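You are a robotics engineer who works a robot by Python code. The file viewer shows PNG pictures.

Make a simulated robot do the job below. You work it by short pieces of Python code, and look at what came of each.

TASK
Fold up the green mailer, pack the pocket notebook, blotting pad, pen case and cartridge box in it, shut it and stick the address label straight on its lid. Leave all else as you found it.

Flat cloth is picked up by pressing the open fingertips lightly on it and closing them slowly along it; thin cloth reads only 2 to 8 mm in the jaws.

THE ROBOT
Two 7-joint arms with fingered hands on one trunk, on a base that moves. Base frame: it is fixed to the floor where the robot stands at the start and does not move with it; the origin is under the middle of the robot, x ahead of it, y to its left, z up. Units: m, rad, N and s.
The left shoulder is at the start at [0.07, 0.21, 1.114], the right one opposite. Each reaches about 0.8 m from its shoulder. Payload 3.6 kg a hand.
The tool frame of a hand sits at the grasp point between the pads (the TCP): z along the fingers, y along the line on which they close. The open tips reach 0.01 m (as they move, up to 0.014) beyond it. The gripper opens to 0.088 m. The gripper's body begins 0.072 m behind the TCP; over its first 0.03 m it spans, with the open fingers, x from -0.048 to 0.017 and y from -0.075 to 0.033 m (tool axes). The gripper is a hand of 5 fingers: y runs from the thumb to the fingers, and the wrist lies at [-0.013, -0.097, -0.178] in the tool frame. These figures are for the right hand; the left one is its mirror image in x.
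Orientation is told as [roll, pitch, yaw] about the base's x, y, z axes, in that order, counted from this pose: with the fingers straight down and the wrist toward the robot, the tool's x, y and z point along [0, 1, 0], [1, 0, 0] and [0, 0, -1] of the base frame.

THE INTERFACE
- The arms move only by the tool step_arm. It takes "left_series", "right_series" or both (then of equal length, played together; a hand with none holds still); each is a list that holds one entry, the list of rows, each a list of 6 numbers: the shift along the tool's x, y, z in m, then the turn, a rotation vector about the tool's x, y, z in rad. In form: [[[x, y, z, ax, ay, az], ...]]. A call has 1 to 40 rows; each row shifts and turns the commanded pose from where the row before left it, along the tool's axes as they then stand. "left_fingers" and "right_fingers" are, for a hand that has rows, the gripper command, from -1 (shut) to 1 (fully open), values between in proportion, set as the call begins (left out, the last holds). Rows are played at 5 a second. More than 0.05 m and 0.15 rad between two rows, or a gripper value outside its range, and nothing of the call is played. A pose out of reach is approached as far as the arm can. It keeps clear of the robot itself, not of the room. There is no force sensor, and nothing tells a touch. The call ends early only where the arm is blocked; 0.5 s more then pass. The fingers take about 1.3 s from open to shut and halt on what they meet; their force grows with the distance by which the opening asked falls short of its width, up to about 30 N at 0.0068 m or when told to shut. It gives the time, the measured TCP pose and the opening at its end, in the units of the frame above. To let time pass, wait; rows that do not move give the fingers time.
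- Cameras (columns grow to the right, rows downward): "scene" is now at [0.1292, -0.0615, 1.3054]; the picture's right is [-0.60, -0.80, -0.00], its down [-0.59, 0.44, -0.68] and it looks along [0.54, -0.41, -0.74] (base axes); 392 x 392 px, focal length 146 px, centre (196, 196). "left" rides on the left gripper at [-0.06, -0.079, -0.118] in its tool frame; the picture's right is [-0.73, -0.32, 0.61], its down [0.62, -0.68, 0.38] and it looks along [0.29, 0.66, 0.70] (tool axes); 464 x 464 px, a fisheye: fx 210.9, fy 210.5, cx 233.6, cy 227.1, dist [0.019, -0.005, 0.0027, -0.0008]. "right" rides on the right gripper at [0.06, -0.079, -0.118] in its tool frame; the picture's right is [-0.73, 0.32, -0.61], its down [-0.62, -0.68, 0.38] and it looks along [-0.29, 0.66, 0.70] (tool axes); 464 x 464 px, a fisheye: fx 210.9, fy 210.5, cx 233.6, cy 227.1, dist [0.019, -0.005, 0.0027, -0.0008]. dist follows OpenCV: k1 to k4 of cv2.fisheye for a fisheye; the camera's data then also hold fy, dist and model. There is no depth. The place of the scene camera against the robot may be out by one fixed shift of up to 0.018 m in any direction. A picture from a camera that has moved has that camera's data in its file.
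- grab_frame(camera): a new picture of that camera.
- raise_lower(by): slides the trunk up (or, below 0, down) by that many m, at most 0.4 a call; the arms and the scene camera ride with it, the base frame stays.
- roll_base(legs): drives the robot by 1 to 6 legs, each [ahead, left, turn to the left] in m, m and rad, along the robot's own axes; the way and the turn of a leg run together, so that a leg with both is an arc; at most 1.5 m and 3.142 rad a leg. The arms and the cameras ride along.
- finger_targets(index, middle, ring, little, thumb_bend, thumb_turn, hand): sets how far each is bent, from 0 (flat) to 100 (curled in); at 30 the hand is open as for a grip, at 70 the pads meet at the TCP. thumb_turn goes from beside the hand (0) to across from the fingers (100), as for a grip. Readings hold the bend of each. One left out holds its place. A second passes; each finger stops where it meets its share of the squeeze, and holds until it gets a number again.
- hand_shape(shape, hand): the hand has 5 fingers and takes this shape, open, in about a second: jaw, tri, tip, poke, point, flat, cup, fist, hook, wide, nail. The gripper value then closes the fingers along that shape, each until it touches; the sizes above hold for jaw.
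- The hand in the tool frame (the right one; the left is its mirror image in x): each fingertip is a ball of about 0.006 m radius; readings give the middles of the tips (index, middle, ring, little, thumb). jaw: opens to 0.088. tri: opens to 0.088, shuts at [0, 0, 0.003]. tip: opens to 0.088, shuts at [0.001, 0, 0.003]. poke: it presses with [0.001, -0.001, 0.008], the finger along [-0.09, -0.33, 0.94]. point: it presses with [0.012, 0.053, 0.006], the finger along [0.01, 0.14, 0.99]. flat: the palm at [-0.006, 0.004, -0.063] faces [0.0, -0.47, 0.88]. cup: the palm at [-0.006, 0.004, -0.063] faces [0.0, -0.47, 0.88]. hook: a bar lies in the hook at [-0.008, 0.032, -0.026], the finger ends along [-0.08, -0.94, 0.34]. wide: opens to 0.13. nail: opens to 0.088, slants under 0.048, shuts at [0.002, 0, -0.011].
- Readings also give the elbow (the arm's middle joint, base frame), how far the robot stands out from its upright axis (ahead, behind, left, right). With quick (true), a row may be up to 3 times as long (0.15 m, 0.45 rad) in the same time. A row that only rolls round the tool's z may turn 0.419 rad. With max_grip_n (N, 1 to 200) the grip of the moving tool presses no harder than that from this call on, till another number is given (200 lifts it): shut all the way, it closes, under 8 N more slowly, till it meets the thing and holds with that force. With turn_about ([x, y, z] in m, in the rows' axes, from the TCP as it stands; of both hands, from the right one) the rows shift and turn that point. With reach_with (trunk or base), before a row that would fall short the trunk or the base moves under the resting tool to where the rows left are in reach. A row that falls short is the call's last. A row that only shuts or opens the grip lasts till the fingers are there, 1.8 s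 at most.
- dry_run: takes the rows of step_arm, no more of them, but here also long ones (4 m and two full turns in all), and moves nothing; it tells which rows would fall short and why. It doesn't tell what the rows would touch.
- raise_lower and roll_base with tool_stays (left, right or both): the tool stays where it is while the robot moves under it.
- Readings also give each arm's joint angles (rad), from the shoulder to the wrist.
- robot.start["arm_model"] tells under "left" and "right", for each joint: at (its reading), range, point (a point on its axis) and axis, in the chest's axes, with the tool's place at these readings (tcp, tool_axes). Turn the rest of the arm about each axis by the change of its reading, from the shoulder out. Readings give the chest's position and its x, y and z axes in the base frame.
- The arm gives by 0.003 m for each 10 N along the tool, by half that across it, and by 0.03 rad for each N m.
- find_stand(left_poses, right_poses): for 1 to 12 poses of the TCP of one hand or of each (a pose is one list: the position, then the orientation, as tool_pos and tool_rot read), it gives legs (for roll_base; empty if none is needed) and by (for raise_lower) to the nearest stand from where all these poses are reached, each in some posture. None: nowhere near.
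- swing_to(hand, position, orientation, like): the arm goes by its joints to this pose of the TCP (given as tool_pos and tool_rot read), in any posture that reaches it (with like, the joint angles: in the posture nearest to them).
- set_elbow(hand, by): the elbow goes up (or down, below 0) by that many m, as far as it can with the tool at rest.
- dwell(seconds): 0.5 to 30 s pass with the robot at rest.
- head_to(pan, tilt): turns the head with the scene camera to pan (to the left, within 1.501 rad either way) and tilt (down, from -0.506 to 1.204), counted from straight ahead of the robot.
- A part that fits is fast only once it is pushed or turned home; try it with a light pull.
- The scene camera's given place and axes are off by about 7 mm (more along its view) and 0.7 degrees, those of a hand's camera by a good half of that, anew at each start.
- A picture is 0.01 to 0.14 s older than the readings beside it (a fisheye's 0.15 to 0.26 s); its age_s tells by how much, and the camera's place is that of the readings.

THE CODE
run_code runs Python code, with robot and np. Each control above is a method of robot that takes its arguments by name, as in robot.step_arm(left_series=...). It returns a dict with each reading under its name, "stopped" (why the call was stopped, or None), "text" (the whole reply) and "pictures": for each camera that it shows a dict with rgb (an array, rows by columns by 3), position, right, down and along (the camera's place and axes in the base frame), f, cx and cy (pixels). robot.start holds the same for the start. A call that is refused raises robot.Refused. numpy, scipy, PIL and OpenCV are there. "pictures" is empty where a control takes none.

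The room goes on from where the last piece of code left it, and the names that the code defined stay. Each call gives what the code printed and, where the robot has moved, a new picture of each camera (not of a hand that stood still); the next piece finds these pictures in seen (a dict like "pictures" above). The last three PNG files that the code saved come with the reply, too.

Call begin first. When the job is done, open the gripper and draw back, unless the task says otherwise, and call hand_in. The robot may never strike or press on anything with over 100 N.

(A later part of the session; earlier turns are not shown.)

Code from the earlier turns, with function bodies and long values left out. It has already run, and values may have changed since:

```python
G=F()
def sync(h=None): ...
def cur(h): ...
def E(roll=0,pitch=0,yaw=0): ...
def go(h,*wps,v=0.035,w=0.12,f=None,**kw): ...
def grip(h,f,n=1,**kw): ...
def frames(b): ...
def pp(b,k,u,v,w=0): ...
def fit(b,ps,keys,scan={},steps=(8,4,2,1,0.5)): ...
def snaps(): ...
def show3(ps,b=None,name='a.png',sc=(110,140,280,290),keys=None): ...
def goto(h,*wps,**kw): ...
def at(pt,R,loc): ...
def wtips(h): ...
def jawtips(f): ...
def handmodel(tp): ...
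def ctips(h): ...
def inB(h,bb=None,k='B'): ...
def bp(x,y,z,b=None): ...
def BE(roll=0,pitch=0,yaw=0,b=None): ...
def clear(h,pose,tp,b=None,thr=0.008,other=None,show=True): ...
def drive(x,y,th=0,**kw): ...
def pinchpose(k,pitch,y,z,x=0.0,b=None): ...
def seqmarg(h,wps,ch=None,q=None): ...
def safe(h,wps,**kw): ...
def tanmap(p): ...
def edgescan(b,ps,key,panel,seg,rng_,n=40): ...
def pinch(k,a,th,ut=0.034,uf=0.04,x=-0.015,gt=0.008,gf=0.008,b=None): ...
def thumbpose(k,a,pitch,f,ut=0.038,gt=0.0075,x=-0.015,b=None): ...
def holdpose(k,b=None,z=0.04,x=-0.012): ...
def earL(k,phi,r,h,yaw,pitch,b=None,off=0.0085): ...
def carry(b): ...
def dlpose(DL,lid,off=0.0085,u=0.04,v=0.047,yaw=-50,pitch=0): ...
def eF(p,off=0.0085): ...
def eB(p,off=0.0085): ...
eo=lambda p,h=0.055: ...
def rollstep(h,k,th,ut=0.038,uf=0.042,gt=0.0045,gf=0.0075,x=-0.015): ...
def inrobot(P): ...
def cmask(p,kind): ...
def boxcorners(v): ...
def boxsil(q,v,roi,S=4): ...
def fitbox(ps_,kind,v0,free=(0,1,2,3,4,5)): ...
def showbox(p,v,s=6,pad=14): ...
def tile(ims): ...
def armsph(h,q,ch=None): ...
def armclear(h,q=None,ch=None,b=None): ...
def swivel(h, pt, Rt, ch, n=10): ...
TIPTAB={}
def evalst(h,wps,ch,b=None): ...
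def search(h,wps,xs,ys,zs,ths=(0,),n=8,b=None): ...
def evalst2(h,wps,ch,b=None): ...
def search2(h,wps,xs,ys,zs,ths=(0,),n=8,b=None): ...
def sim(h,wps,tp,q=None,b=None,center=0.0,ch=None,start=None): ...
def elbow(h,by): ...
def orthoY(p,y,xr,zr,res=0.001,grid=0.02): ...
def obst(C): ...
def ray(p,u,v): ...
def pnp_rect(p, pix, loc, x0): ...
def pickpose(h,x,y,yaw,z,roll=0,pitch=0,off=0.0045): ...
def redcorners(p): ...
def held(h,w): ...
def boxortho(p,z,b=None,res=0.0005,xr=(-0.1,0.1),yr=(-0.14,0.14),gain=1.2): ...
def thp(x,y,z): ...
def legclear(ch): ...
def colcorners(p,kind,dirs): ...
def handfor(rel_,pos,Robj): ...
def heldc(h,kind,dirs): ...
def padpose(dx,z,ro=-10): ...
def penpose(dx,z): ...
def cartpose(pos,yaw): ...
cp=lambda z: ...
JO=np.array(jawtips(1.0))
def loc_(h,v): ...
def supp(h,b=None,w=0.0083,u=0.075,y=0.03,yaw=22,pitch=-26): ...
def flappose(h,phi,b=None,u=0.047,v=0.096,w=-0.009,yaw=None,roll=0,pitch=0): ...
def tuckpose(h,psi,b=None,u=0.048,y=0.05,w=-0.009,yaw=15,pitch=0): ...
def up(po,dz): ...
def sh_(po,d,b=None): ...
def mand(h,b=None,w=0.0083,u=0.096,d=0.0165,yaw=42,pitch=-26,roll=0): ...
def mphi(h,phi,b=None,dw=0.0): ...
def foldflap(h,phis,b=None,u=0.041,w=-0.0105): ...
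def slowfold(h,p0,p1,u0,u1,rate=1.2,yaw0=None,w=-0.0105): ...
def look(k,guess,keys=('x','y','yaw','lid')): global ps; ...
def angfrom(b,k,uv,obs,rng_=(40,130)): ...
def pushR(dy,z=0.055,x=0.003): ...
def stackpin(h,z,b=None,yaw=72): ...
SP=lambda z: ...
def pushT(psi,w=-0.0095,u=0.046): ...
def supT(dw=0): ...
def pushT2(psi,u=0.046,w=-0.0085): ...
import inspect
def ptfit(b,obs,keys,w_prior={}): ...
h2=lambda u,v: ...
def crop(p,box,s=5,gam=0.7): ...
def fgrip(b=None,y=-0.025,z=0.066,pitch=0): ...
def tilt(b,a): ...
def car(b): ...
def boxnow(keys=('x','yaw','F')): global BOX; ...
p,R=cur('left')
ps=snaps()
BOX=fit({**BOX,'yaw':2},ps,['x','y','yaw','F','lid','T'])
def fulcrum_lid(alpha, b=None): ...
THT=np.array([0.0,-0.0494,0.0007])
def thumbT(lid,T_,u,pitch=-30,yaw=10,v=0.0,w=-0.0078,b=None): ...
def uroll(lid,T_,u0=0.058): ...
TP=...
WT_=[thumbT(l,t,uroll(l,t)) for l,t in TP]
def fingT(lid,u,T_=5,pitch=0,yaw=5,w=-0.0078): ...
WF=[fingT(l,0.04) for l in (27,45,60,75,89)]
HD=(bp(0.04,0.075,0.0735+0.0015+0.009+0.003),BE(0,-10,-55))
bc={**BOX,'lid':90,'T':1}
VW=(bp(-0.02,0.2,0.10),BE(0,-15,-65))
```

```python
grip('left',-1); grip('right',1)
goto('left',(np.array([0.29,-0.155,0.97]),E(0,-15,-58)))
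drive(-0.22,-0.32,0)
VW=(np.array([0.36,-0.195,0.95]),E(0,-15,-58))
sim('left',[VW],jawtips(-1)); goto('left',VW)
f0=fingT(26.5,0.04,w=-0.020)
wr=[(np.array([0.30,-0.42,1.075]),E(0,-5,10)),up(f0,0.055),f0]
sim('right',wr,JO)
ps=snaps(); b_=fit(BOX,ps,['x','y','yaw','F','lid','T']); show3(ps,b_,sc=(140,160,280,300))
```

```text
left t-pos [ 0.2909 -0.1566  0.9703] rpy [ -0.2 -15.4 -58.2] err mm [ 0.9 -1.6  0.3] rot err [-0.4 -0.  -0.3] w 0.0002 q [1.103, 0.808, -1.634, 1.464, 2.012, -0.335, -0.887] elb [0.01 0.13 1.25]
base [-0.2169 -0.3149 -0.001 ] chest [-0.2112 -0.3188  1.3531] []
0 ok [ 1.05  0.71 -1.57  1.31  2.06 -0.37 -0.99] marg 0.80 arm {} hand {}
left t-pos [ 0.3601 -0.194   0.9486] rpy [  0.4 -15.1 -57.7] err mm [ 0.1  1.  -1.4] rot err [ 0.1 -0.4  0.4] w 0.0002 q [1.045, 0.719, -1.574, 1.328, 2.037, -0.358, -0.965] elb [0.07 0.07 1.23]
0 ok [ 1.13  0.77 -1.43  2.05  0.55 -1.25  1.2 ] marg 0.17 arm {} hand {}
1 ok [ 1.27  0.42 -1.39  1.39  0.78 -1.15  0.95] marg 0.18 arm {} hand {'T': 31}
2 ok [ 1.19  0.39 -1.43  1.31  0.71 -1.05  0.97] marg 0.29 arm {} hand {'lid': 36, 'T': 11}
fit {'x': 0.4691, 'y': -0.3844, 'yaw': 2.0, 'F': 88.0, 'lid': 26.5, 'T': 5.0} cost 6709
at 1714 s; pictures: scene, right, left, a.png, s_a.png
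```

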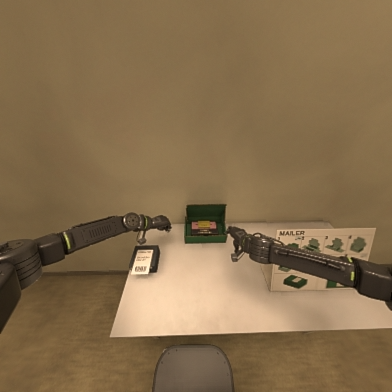

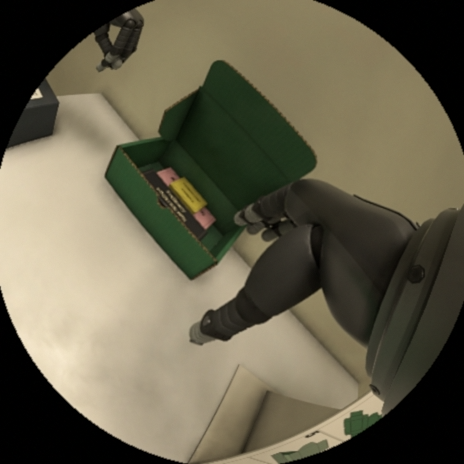

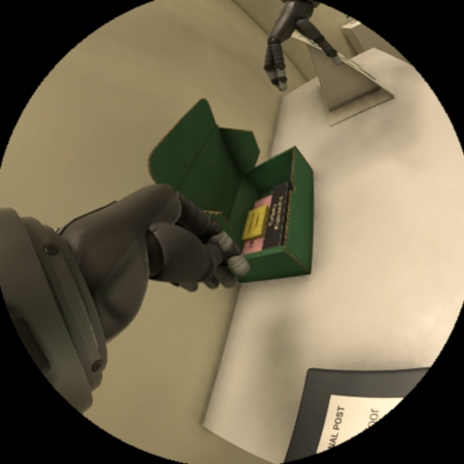

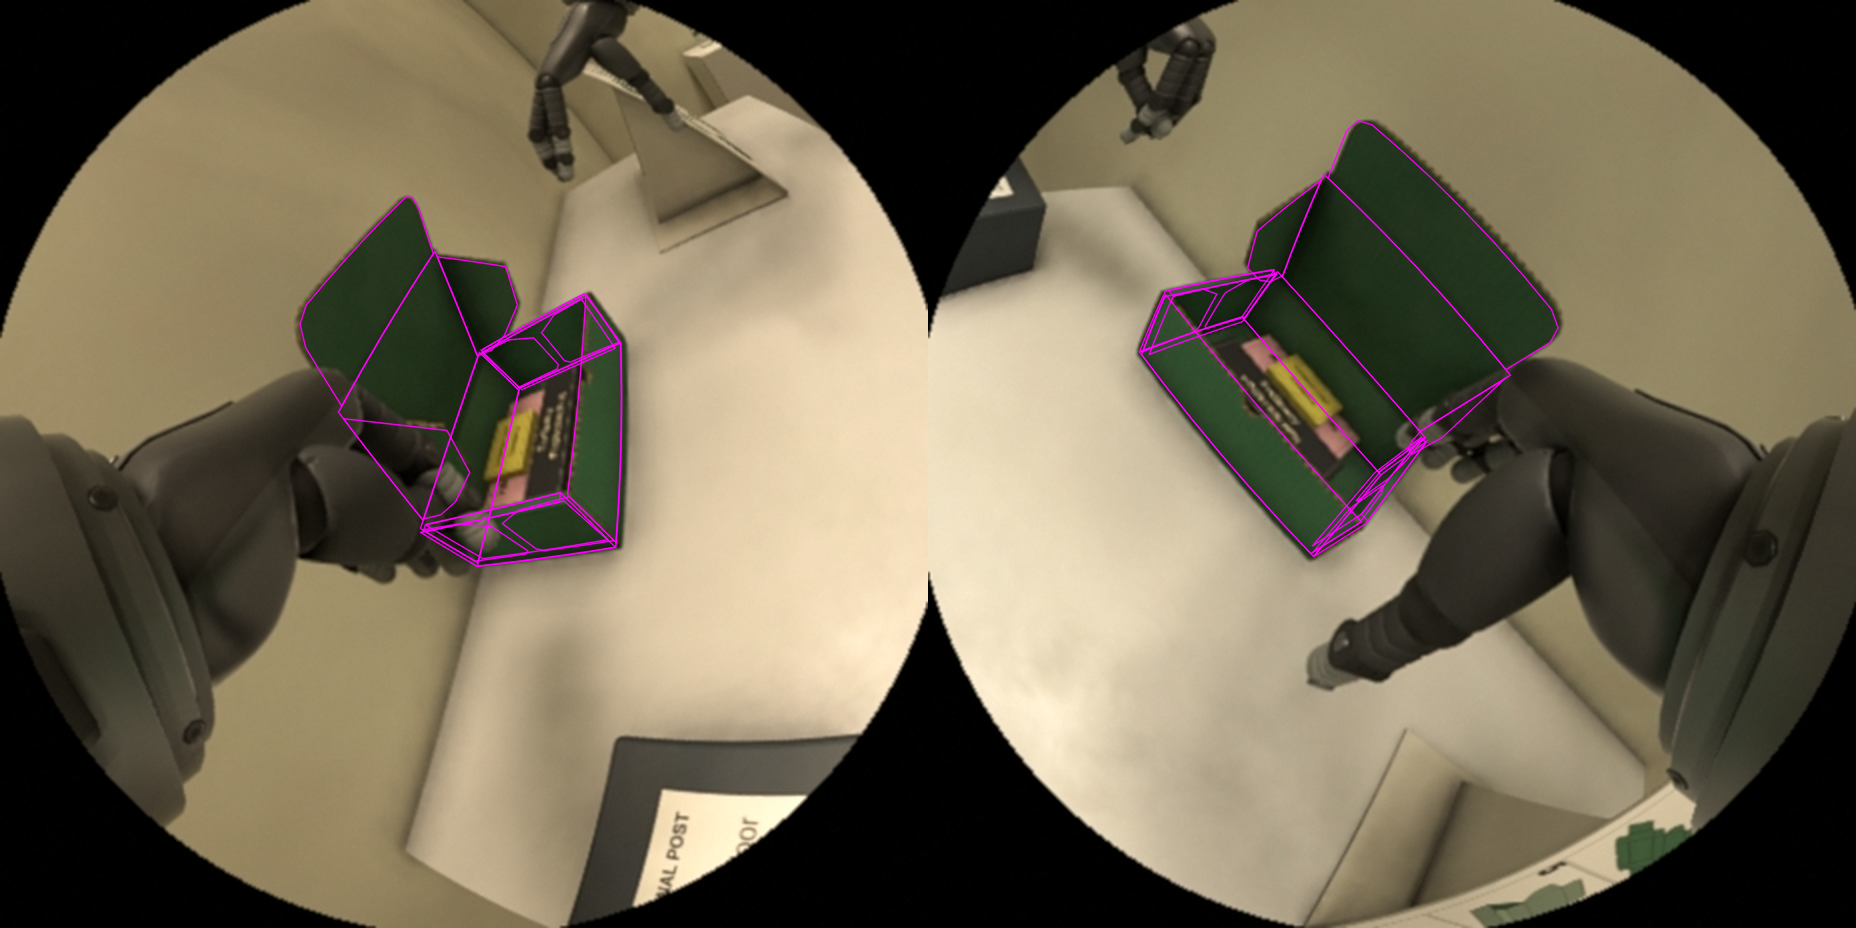

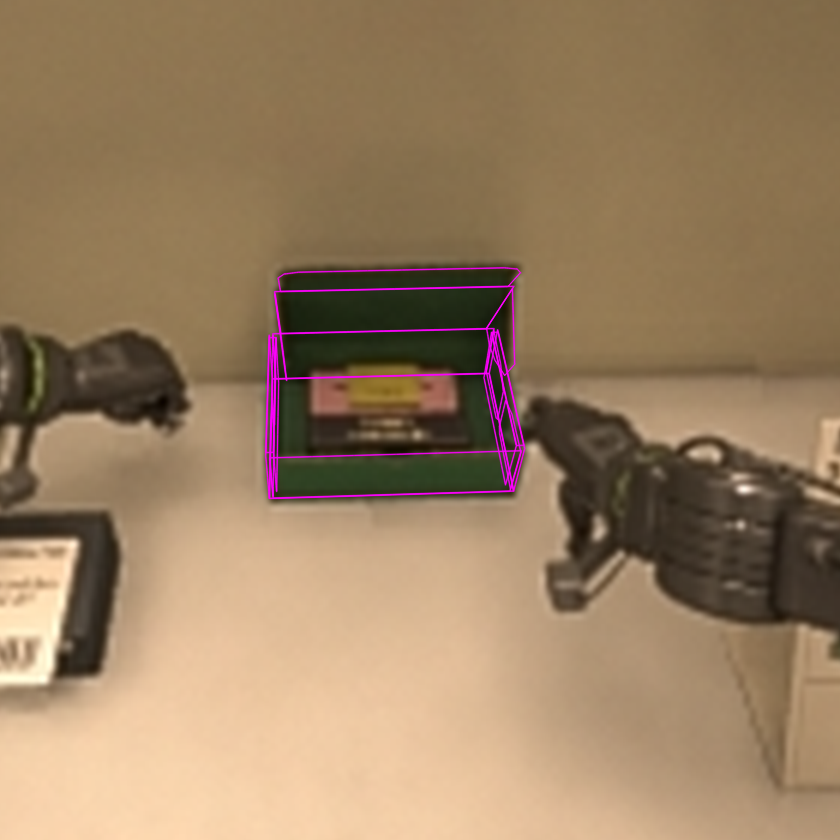

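```python
BOX.update(yaw=1.5,y=-0.3855)
wr=[(np.array([0.29,-0.44,1.07]),E(0,-12,15)),up(fingT(26.5,0.04,w=-0.020,pitch=-8),0.05),f0]
sim('right',wr,JO)
goto('right',*wr,v=0.02)
def uf(l): return 0.042-0.00012*(l-27)
go('right',*[fingT(l,uf(l)) for l in (27,33,39,45,51)],v=0.007)
ps=snaps(); b_=fit({**b_,'lid':50},ps,['x','y','yaw','lid','T']); show3(ps,b_,sc=(140,160,280,300))
```

```text
0 ok [ 1.06  0.9  -1.44  2.14  0.38 -1.08  1.2 ] marg 0.33 arm {} hand {}
1 ok [ 1.21  0.46 -1.41  1.49  0.58 -1.08  1.08] marg 0.31 arm {} hand {'T': 28}
2 ok [ 1.19  0.39 -1.43  1.31  0.71 -1.05  0.97] marg 0.34 arm {} hand {'lid': 36, 'T': 11}
right t-pos [ 0.4254 -0.3825  1.0293] rpy [-0.1 -0.1  6.1] err mm [ 0.4  0.1 -0.6] rot err [-0.1 -0.1 -0.2] w 0.082 q [1.185, 0.391, -1.421, 1.321, 0.7, -1.066, 0.972] elb [ 0.13 -0.62  1.25]
right t-pos [ 0.3576 -0.3847  0.9782] rpy [-0.1 -0.2  6.1] err mm [ 4.2 -0.7  0.6] rot err [-0.1 -0.2 -0.4] w 0.0819 q [1.056, 0.494, -1.478, 1.571, 0.515, -1.103, 1.175] elb [ 0.1  -0.65  1.22]
fit {'x': 0.4655, 'y': -0.388, 'yaw': 2.3, 'lid': 50.0, 'T': 6.5} cost 5027
at 1725 s; pictures: scene, right, a.png, s_a.png
```

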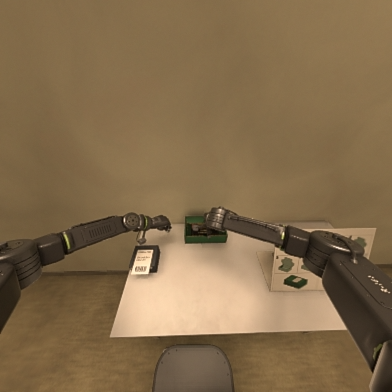

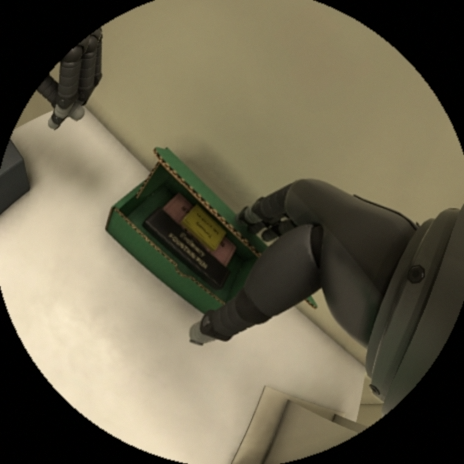

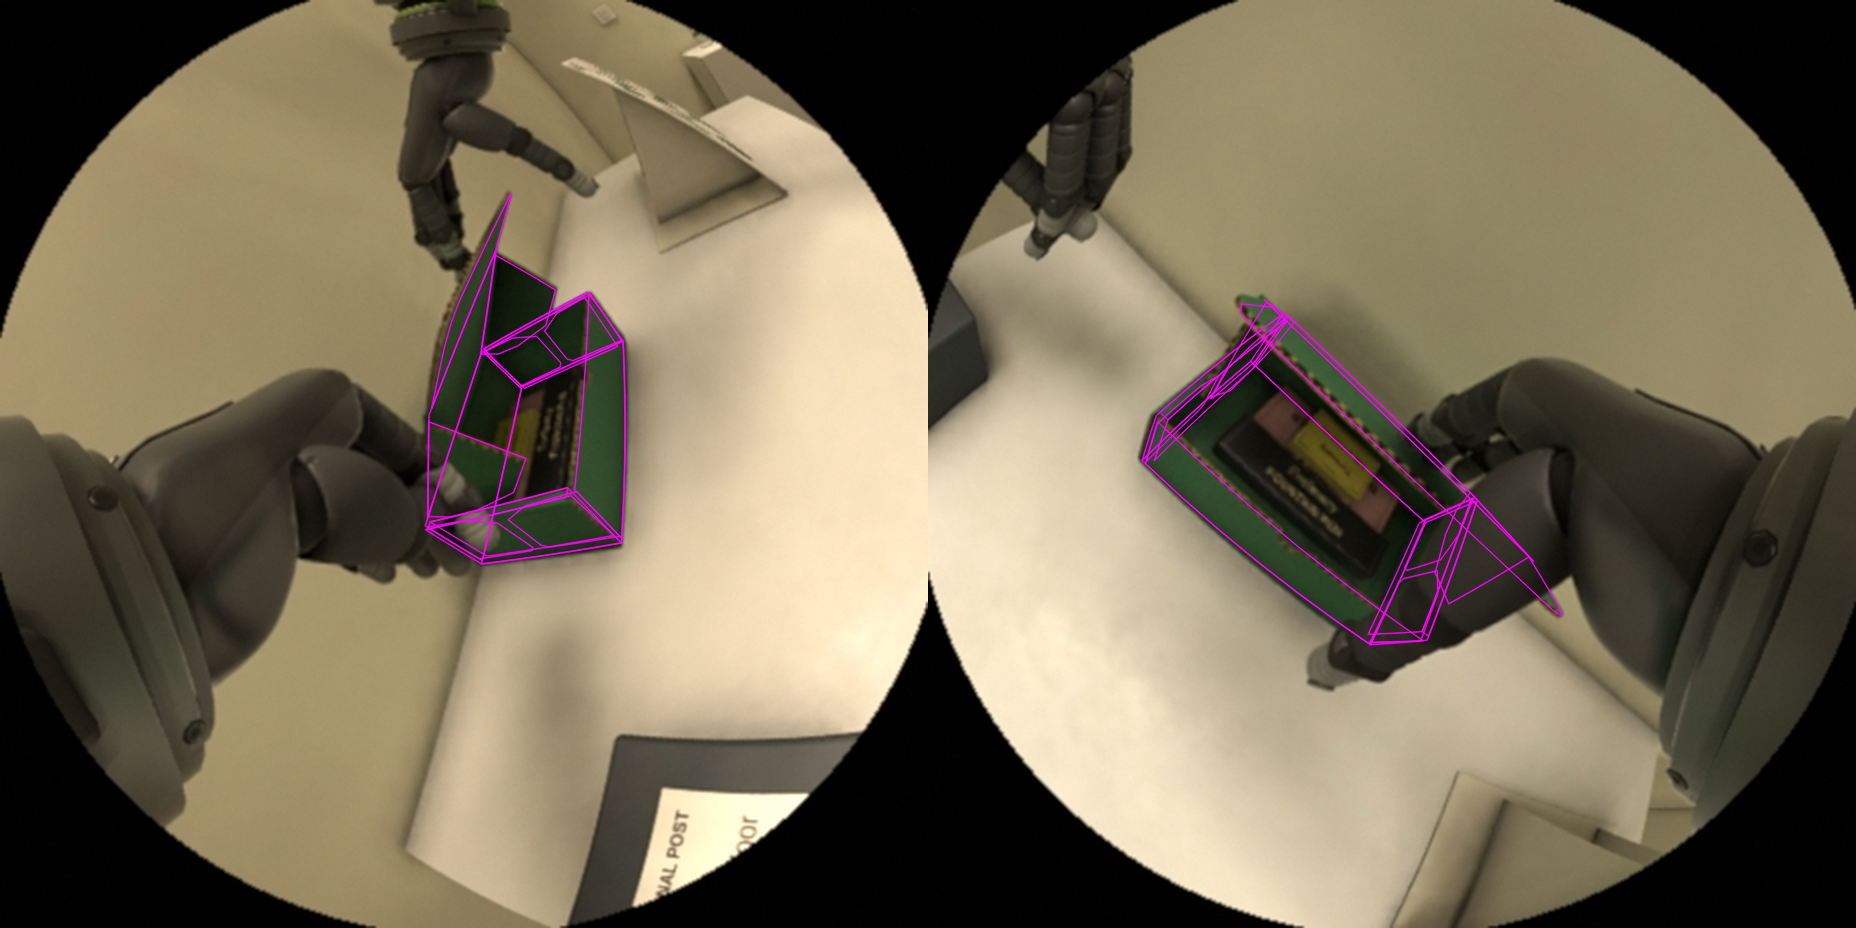

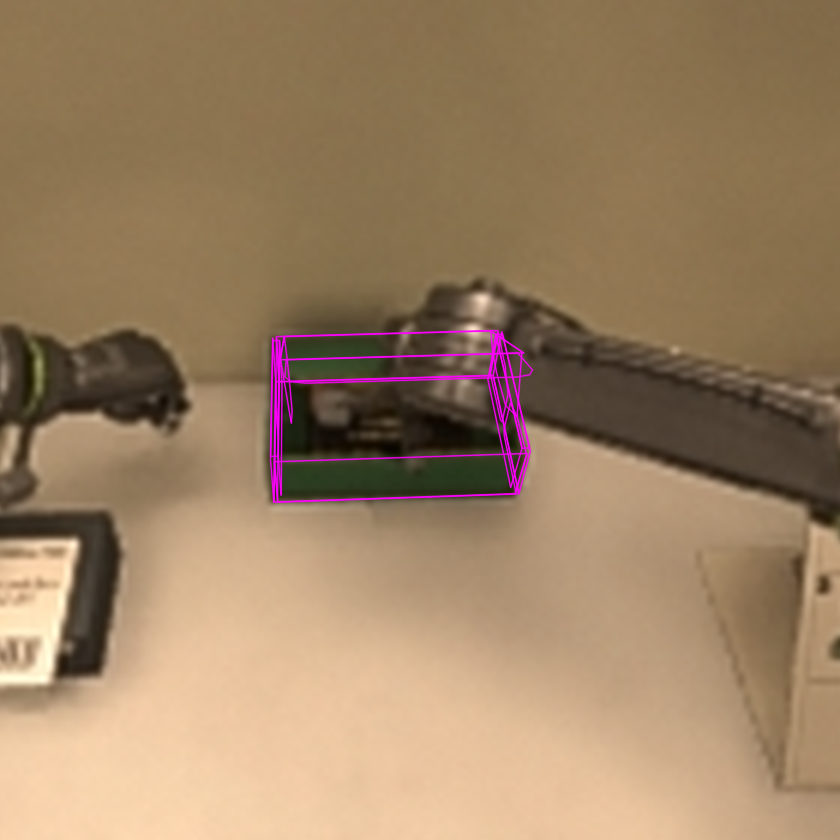

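```python
go('right',*[fingT(l,uf(l)) for l in (57,63,69,75,80,85)],v=0.007)
ps=snaps(); b_=fit({**b_,'lid':84},ps,['x','y','yaw','lid','T']); show3(ps,b_,sc=(140,160,280,300)); print(G.r['right_bend'],inB('right',b_,'T').round(4))
```

```text
right t-pos [ 0.3159 -0.3859  0.8807] rpy [-0.2 -0.2  6.1] err mm [ 1.9 -1.  -0.9] rot err [-0.2 -0.2 -0.4] w 0.0817 q [0.873, 0.463, -1.539, 1.477, 0.291, -0.976, 1.304] elb [ 0.08 -0.64  1.17]
fit {'x': 0.4619, 'y': -0.3871, 'yaw': 0.8, 'lid': 84.0, 'T': 8.5} cost 2579
[30.0, 30.0, 30.0, 31.0, 35.0, 97.0] [[ 0.0318  0.013  -0.0069]
 [ 0.0305 -0.0018 -0.0068]
 [ 0.0274 -0.0162 -0.0093]
 [ 0.0285 -0.0289 -0.0253]
 [ 0.13   -0.0012 -0.0107]]
at 1729 s; pictures: scene, right, a.png, s_a.png
```

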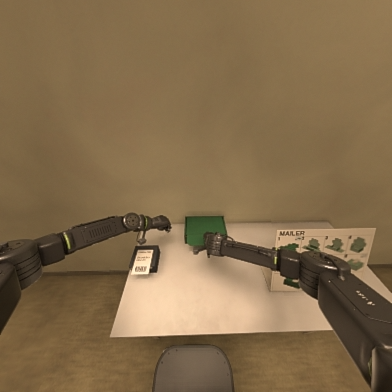

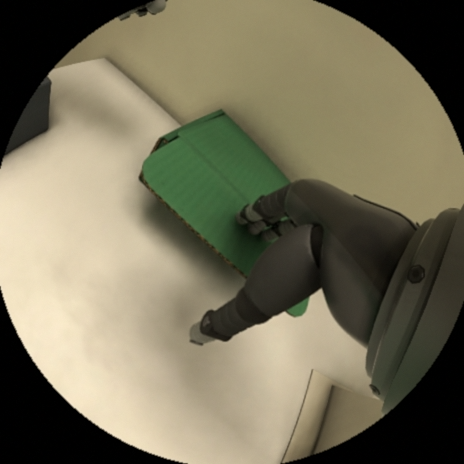

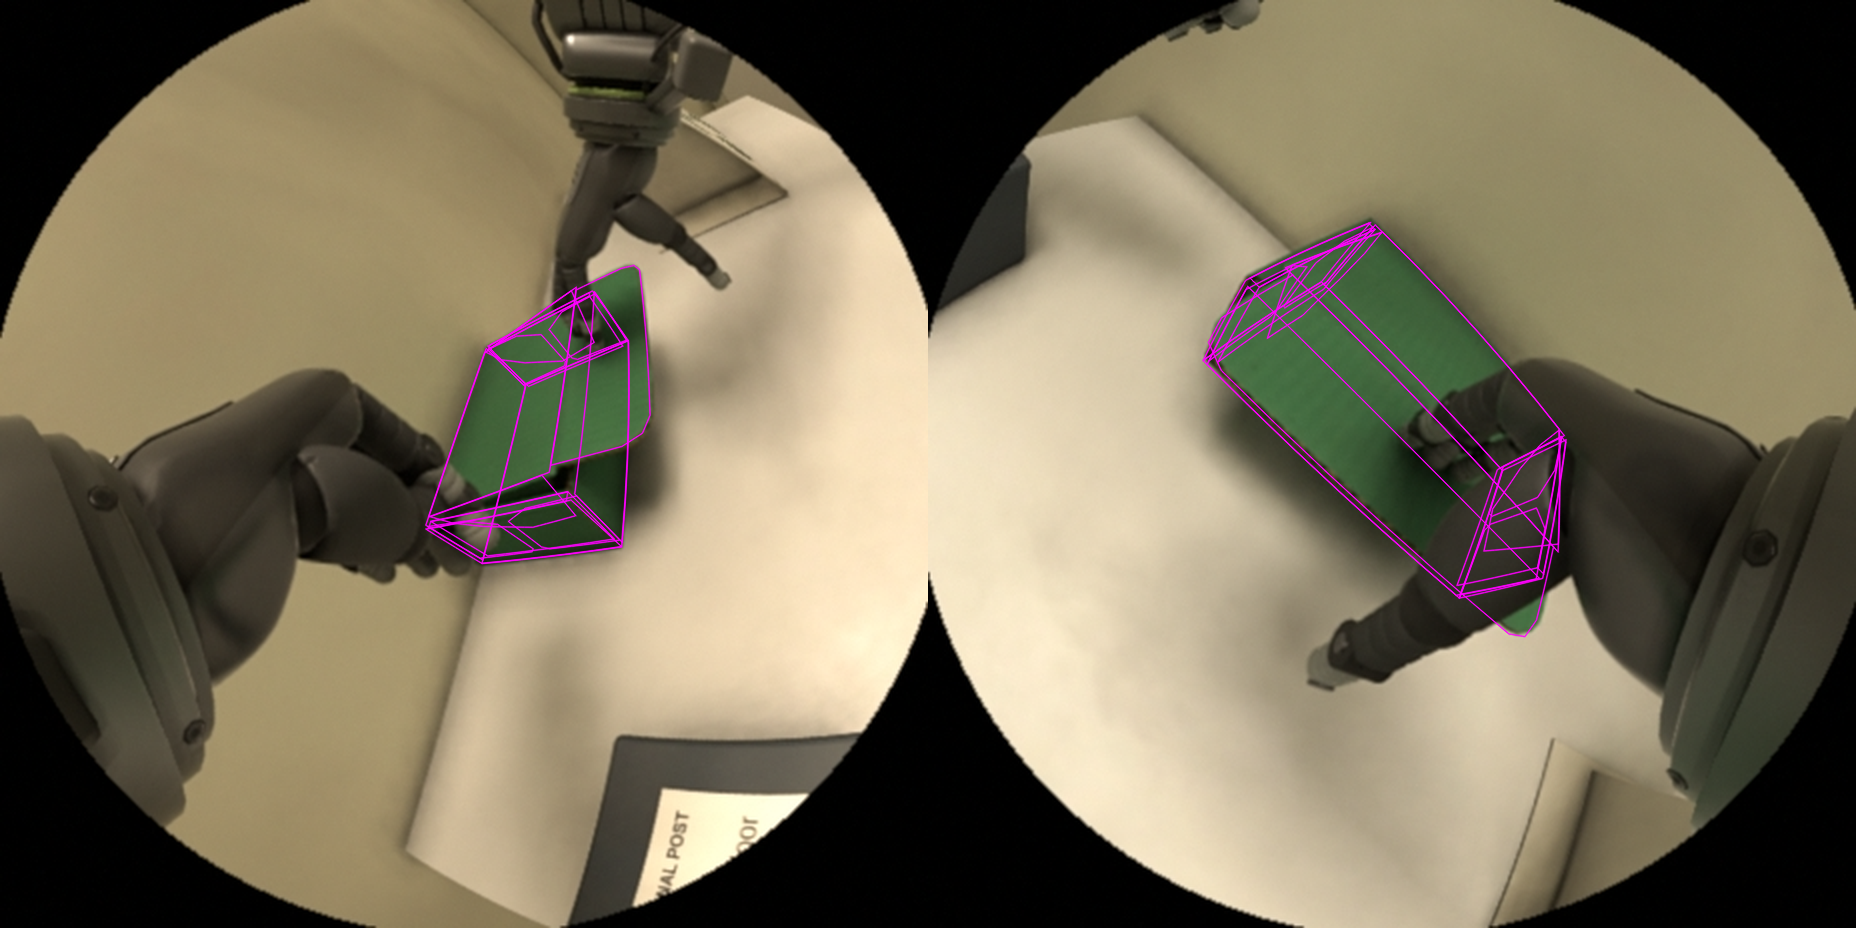

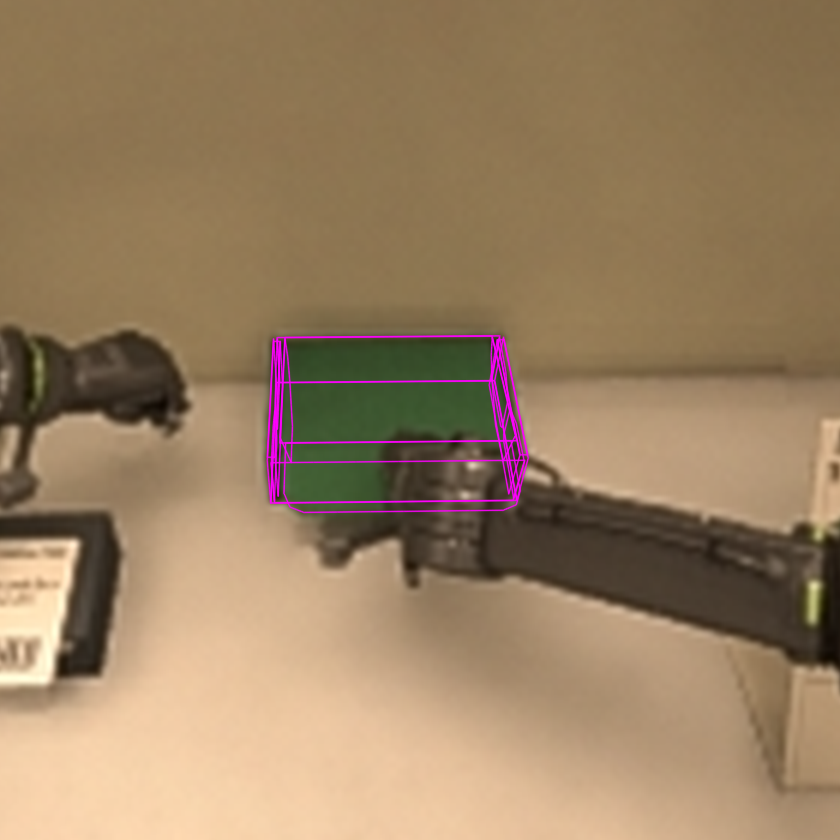

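```python
go('right',*[fingT(l,uf(l)) for l in (80,72,64,56,48,42)],v=0.012)
p,R=cur('right')
goto('right',(p+[0.01,0,0.03],R),v=0.012)
ps=snaps(); b_=fit({**b_,'lid':55,'T':5},ps,['x','y','yaw','lid','T'],scan={'lid':(40,75)}); show3(ps,b_,sc=(140,160,280,300))
```

```text
right t-pos [ 0.3735 -0.3853  0.9972] rpy [0.2 0.2 6.4] err mm [ 0.6 -1.8 -0.9] rot err [ 0.1  0.2 -0.1] w 0.0822 q [1.087, 0.482, -1.445, 1.534, 0.576, -1.105, 1.11] elb [ 0.11 -0.65  1.22]
right t-pos [ 0.3836 -0.3833  1.0273] rpy [0.2 0.3 6.5] err mm [ 0.7  0.1 -0.8] rot err [ 0.1  0.3 -0. ] w 0.0822 q [1.159, 0.48, -1.44, 1.539, 0.649, -1.141, 1.082] elb [ 0.12 -0.65  1.24]
fit {'x': 0.4649, 'y': -0.3871, 'yaw': 1.4, 'lid': 60.0, 'T': 4.5} cost 2766
at 1734 s; pictures: scene, right, a.png, s_a.png
```

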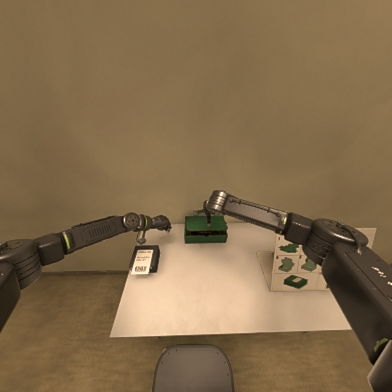

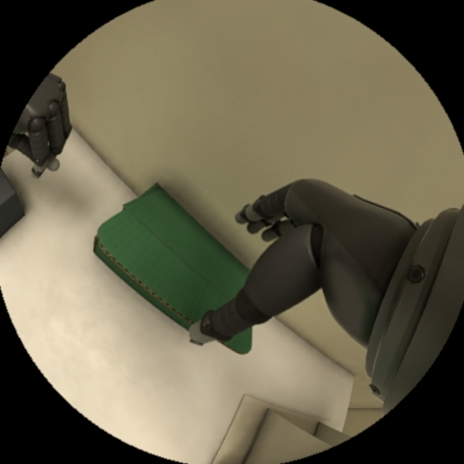

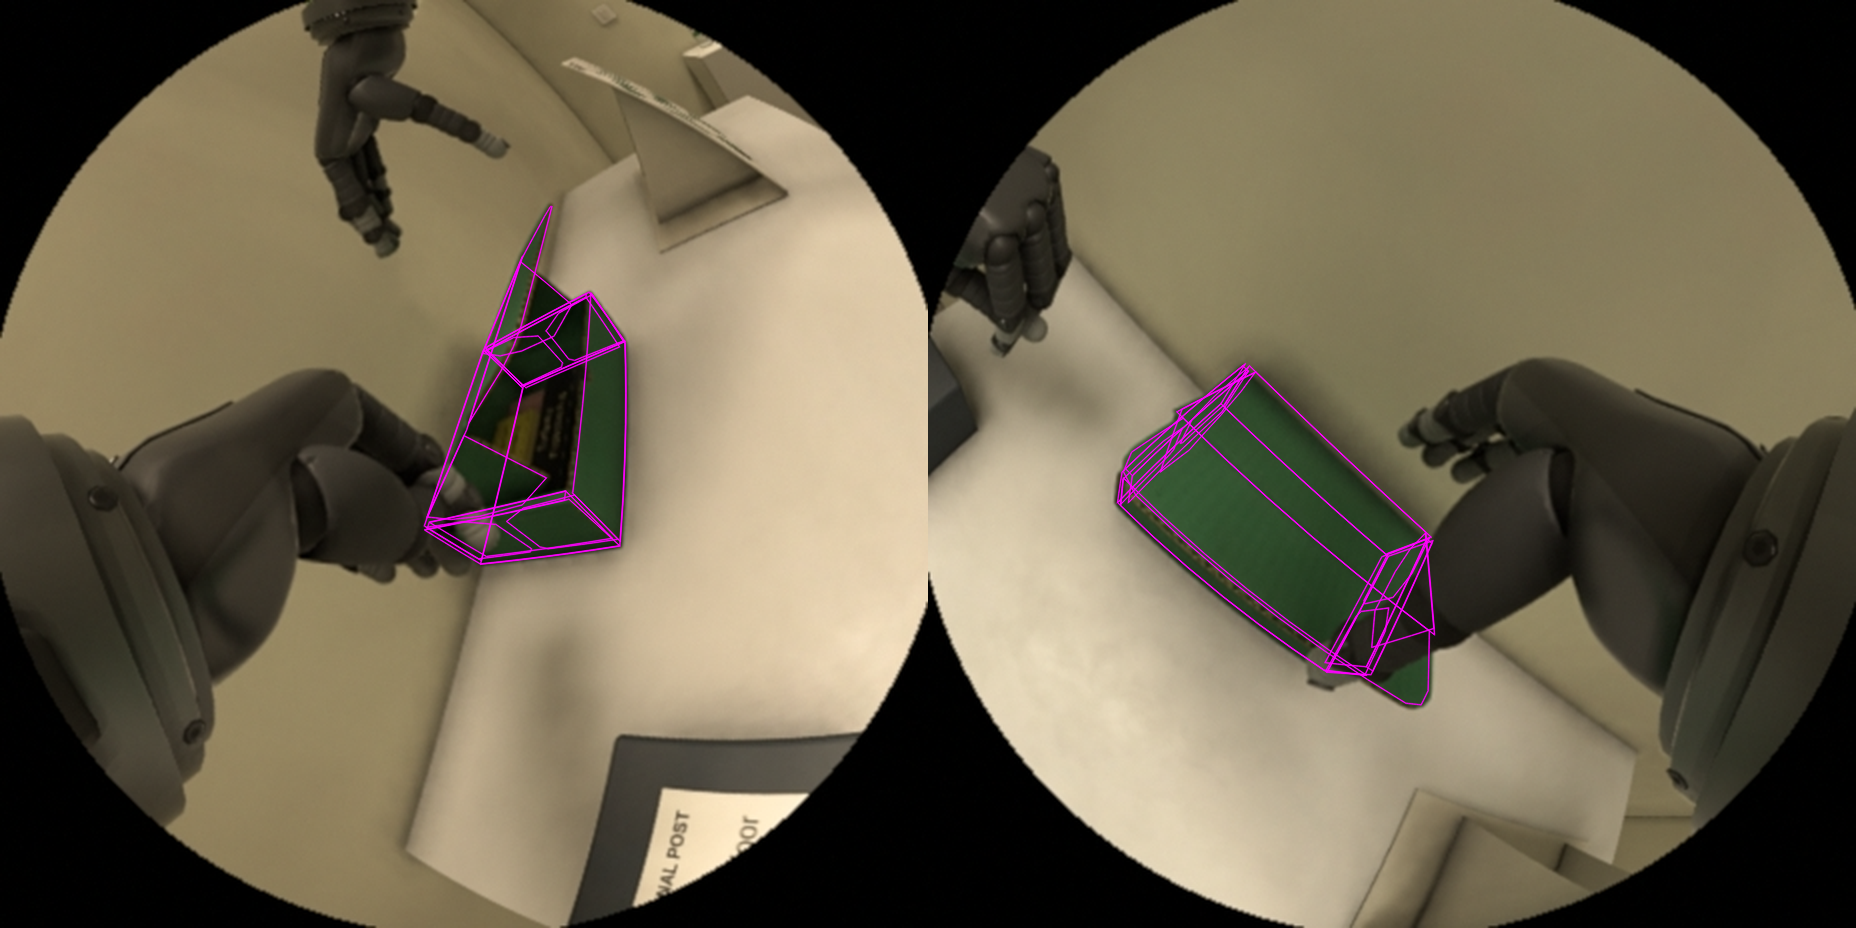

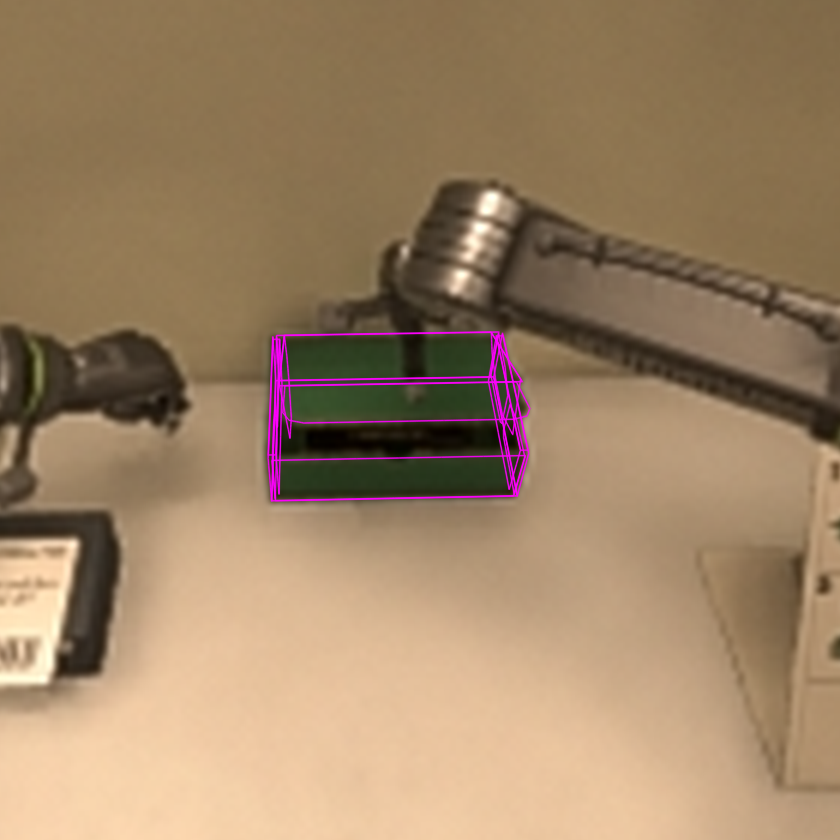

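```python
BOX.update(x=0.4650,y=-0.387,yaw=1.4,lid=60,T=4.5)
TPS=ctips('right').copy(); THT=TPS[4].copy(); print(TPS.round(4))
def pitch_for(l,t,u,gap=0.003,lo=-32):
    bb={**BOX,'lid':l,'T':t}; Mi=np.linalg.inv(frames(bb)['lid'])
    for pi_ in np.arange(-2,lo,-0.5):
        p,R=thumbT(l,t,u,pitch=pi_,yaw=6); w=(Mi@np.c_[p+TPS[:3]@R.T,np.ones(3)].T)[2]
        if (-w-0.0075).min()>=gap: return pi_
    return lo
def tstep(l,t,pi_=None,u0=0.056):
    al=l-91+t; u=u0-0.006*np.radians(al+26.5)
    for _ in range(2):
        p_=pitch_for(l,t,u) if pi_ is None else pi_
        u=u0-0.006*np.radians(al+26.5+p_+2)
    return thumbT(l,t,u,pitch=p_,yaw=6),p_,u
PH1=[(60,4.5),(70,7),(80,8),(86,8),(89.5,10),(89.1,22),(88.3,33),(87.3,44),(85.9,55)]
for l,t in PH1:
    po,p_,u=tstep(l,t); print(l,t,p_,round(u,4),po[0].round(4),end=' '); clear('right',po,TPS,{**BOX,'lid':l,'T':t},thr=0.006)
s0=tstep(60,4.5)[0]
wr=[up(s0,0.04),up(s0,0.008)]
sim('right',wr+[tstep(l,t)[0] for l,t in PH1[3:]],TPS)
goto('right',*wr,v=0.015)
ps=snaps(); show3(ps,BOX,sc=(140,160,280,300)); print(inB('right',BOX,'T').round(4))
```

```text
[[ 0.0052  0.049   0.0021]
 [-0.0086  0.0495  0.0043]
 [-0.0242  0.0507 -0.0002]
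 [-0.0368  0.048  -0.0161]
 [ 0.0001 -0.0501  0.0006]]
60 4.5 -2.0 0.056 [ 0.4214 -0.3831  0.9622] T: thumb_tip -1
70 7 -2.0 0.0547 [ 0.4061 -0.3834  0.929 ] T: thumb_tip -1
80 8 -2.0 0.0535 [ 0.3975 -0.3836  0.8952] T: thumb_tip -1
86 8 -3.0 0.053 [ 0.3951 -0.3836  0.876 ] lid: middle_tip 2, index_tip 4 | T: thumb_tip -1
89.5 10 -8.0 0.053 [ 0.394  -0.3837  0.8666] lid: middle_tip 3, index_tip 5 | T: thumb_tip -1
89.1 22 -13.5 0.0523 [ 0.3948 -0.3838  0.8618] lid: middle_tip 2, index_tip 4 | T: thumb_tip -1
88.3 33 -18.5 0.0518 [ 0.3968 -0.3839  0.8592] lid: middle_tip 3, index_tip 4 | T: thumb_tip -1
87.3 44 -22.5 0.0512 [ 0.4002 -0.3839  0.8571] lid: middle_tip 2, index_tip 4 | T: thumb_tip -1
85.9 55 -25.5 0.0505 [ 0.405  -0.3839  0.8565] lid: middle_tip 2, index_tip 4 | T: thumb_tip -1
0 ok [ 1.14  0.4  -1.45  1.31  0.63 -0.98  1.  ] marg 0.33 arm {} hand {'T': 35}
1 ok [ 1.09  0.37 -1.47  1.24  0.59 -0.91  1.01] marg 0.47 arm {} hand {'T': 6}
2 ok [ 0.93  0.31 -1.51  1.08  0.39 -0.74  1.14] marg 0.53 arm {'box': 16} hand {'lid': -9, 'T': -16}
3 ok [ 0.88  0.32 -1.49  1.1   0.19 -0.7   1.27] marg 0.71 arm {'box': 13} hand {'F': 39, 'lid': -11, 'T': -16}
4 ok [ 0.82  0.32 -1.46  1.1  -0.03 -0.67  1.41] marg 0.72 arm {'box': 16} hand {'F': 37, 'lid': -7, 'T': -9}
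5 ok [ 0.76  0.32 -1.42  1.09 -0.23 -0.65  1.53] marg 0.72 arm {'box': 21} hand {'F': 34, 'lid': -4, 'T': -6}
6 ok [ 0.72  0.3  -1.39  1.06 -0.4  -0.63  1.63] marg 0.71 arm {'box': 24} hand {'F': 29, 'lid': -4, 'T': -4}
7 ok [ 0.7   0.29 -1.36  1.02 -0.54 -0.61  1.72] marg 0.69 arm {'box': 25} hand {'F': 23, 'lid': -6, 'T': -4}
right t-pos [ 0.4211 -0.3837  0.9702] rpy [-0.3 -2.2  7.4] err mm [-0.3 -0.7  0. ] rot err [-0.3 -0.3  0. ] w 0.0822 q [1.084, 0.372, -1.449, 1.253, 0.572, -0.932, 1.011] elb [ 0.12 -0.61  1.22]
[[-0.0269  0.0148 -0.0605]
 [-0.0297  0.0011 -0.0595]
 [-0.03   -0.0143 -0.0649]
 [-0.0211 -0.027  -0.0782]
 [ 0.0598 -0.0007 -0.0147]]
at 1737 s; pictures: scene, right, a.png, s_a.png
```

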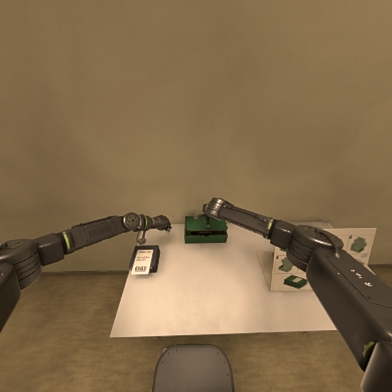

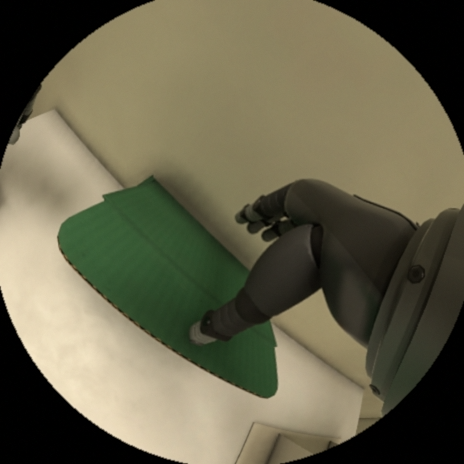

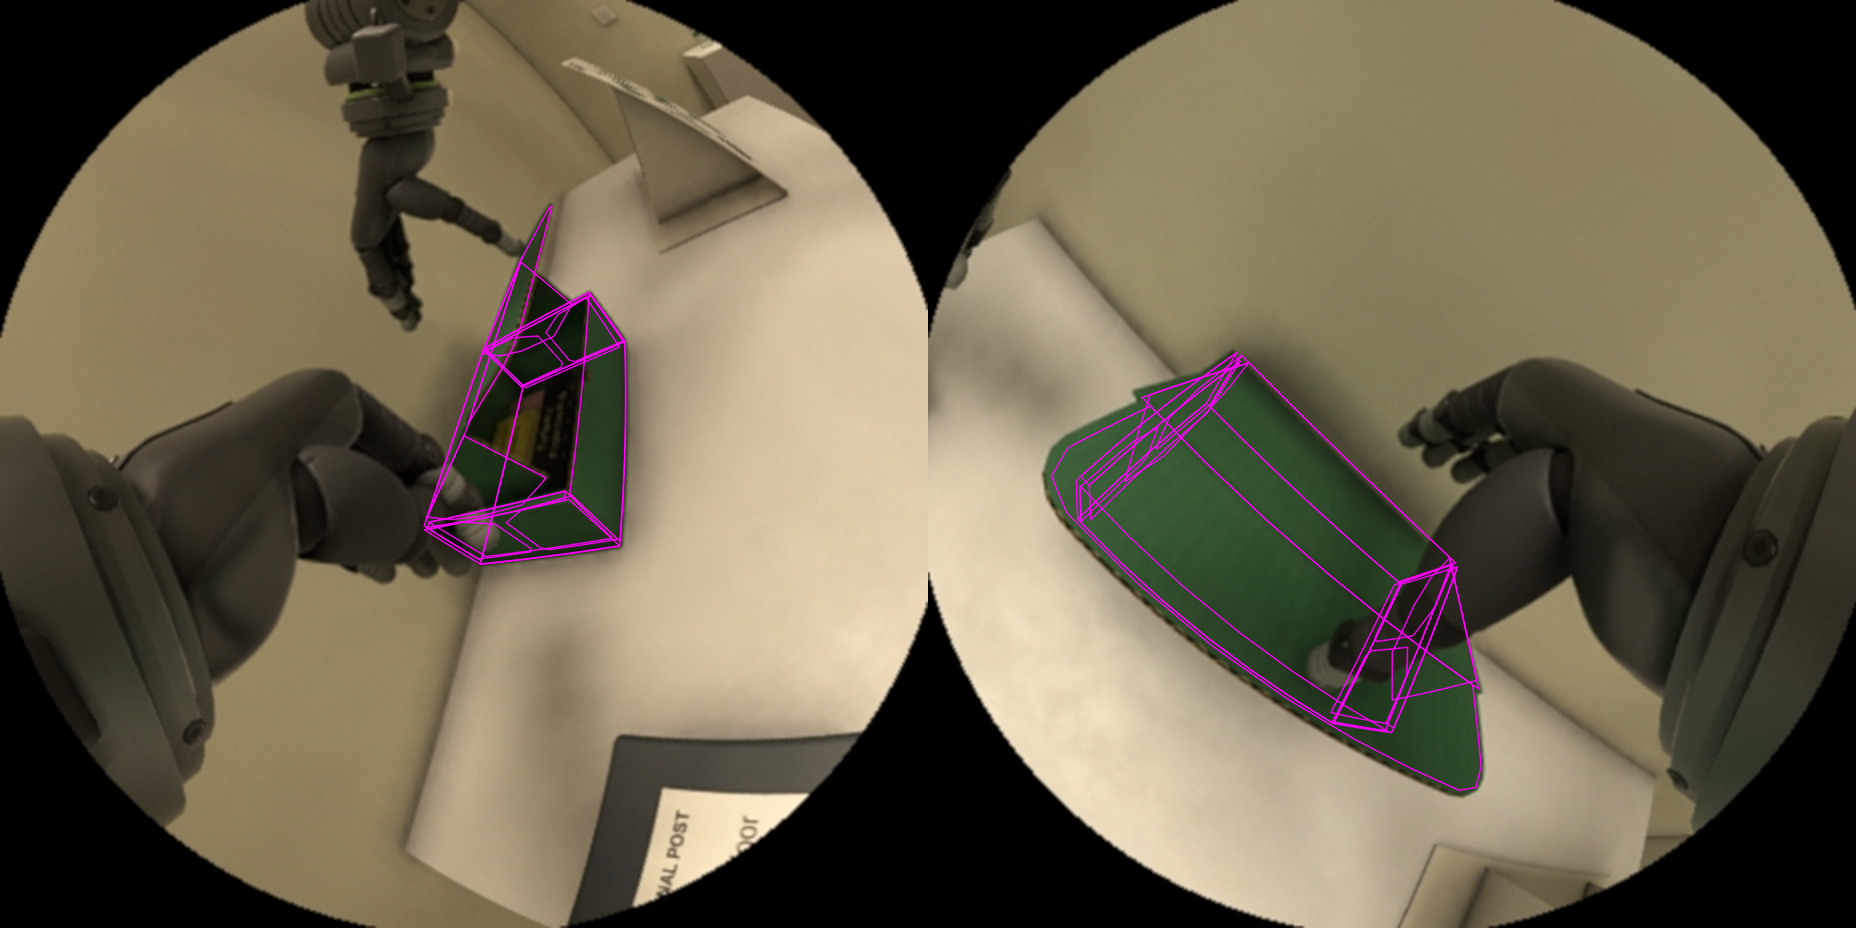

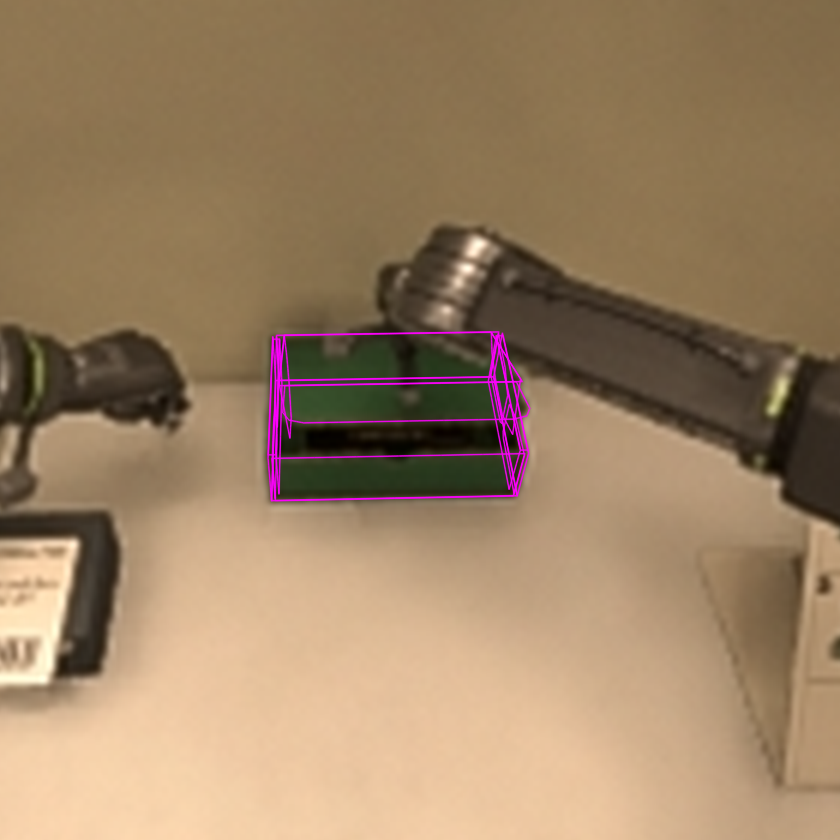

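```python
go('right',*[tstep(l,t)[0] for l,t in PH1[:6]],v=0.005,w=0.04)
ps=snaps(); b_=fit({**BOX,'lid':89,'T':22},ps,['x','y','yaw','lid','T','pitch','z']); show3(ps,b_,sc=(140,160,280,300)); print(G.r['right_bend'],inB('right',b_,'T').round(4),inB('right',b_,'lid').round(4))
```

```text
right t-pos [ 0.3944 -0.3829  0.8644] rpy [ -0.1 -13.2   7.4] err mm [-0.4  0.9  2.6] rot err [-0.1  0.3  0. ] w 0.0784 q [0.815, 0.323, -1.45, 1.115, -0.016, -0.688, 1.382] elb [ 0.07 -0.6   1.15]
fit {'x': 0.4593, 'y': -0.3855, 'yaw': 1.4, 'lid': 89.0, 'T': 18.5, 'pitch': 0.0, 'z': 0.7817} cost 5016
[30.0, 30.0, 30.0, 31.0, 38.0, 97.0] [[-0.0509  0.0145  0.001 ]
 [-0.0527  0.0009  0.0037]
 [-0.0557 -0.0146 -0.0003]
 [-0.0553 -0.0278 -0.016 ]
 [ 0.0441 -0.0012 -0.0051]] [[ 0.0919  0.0145 -0.0152]
 [ 0.0894  0.0009 -0.0133]
 [ 0.0878 -0.0146 -0.018 ]
 [ 0.0932 -0.0278 -0.0327]
 [ 0.1839 -0.0012  0.0091]]
at 1744 s; pictures: scene, right, a.png, s_a.png
```

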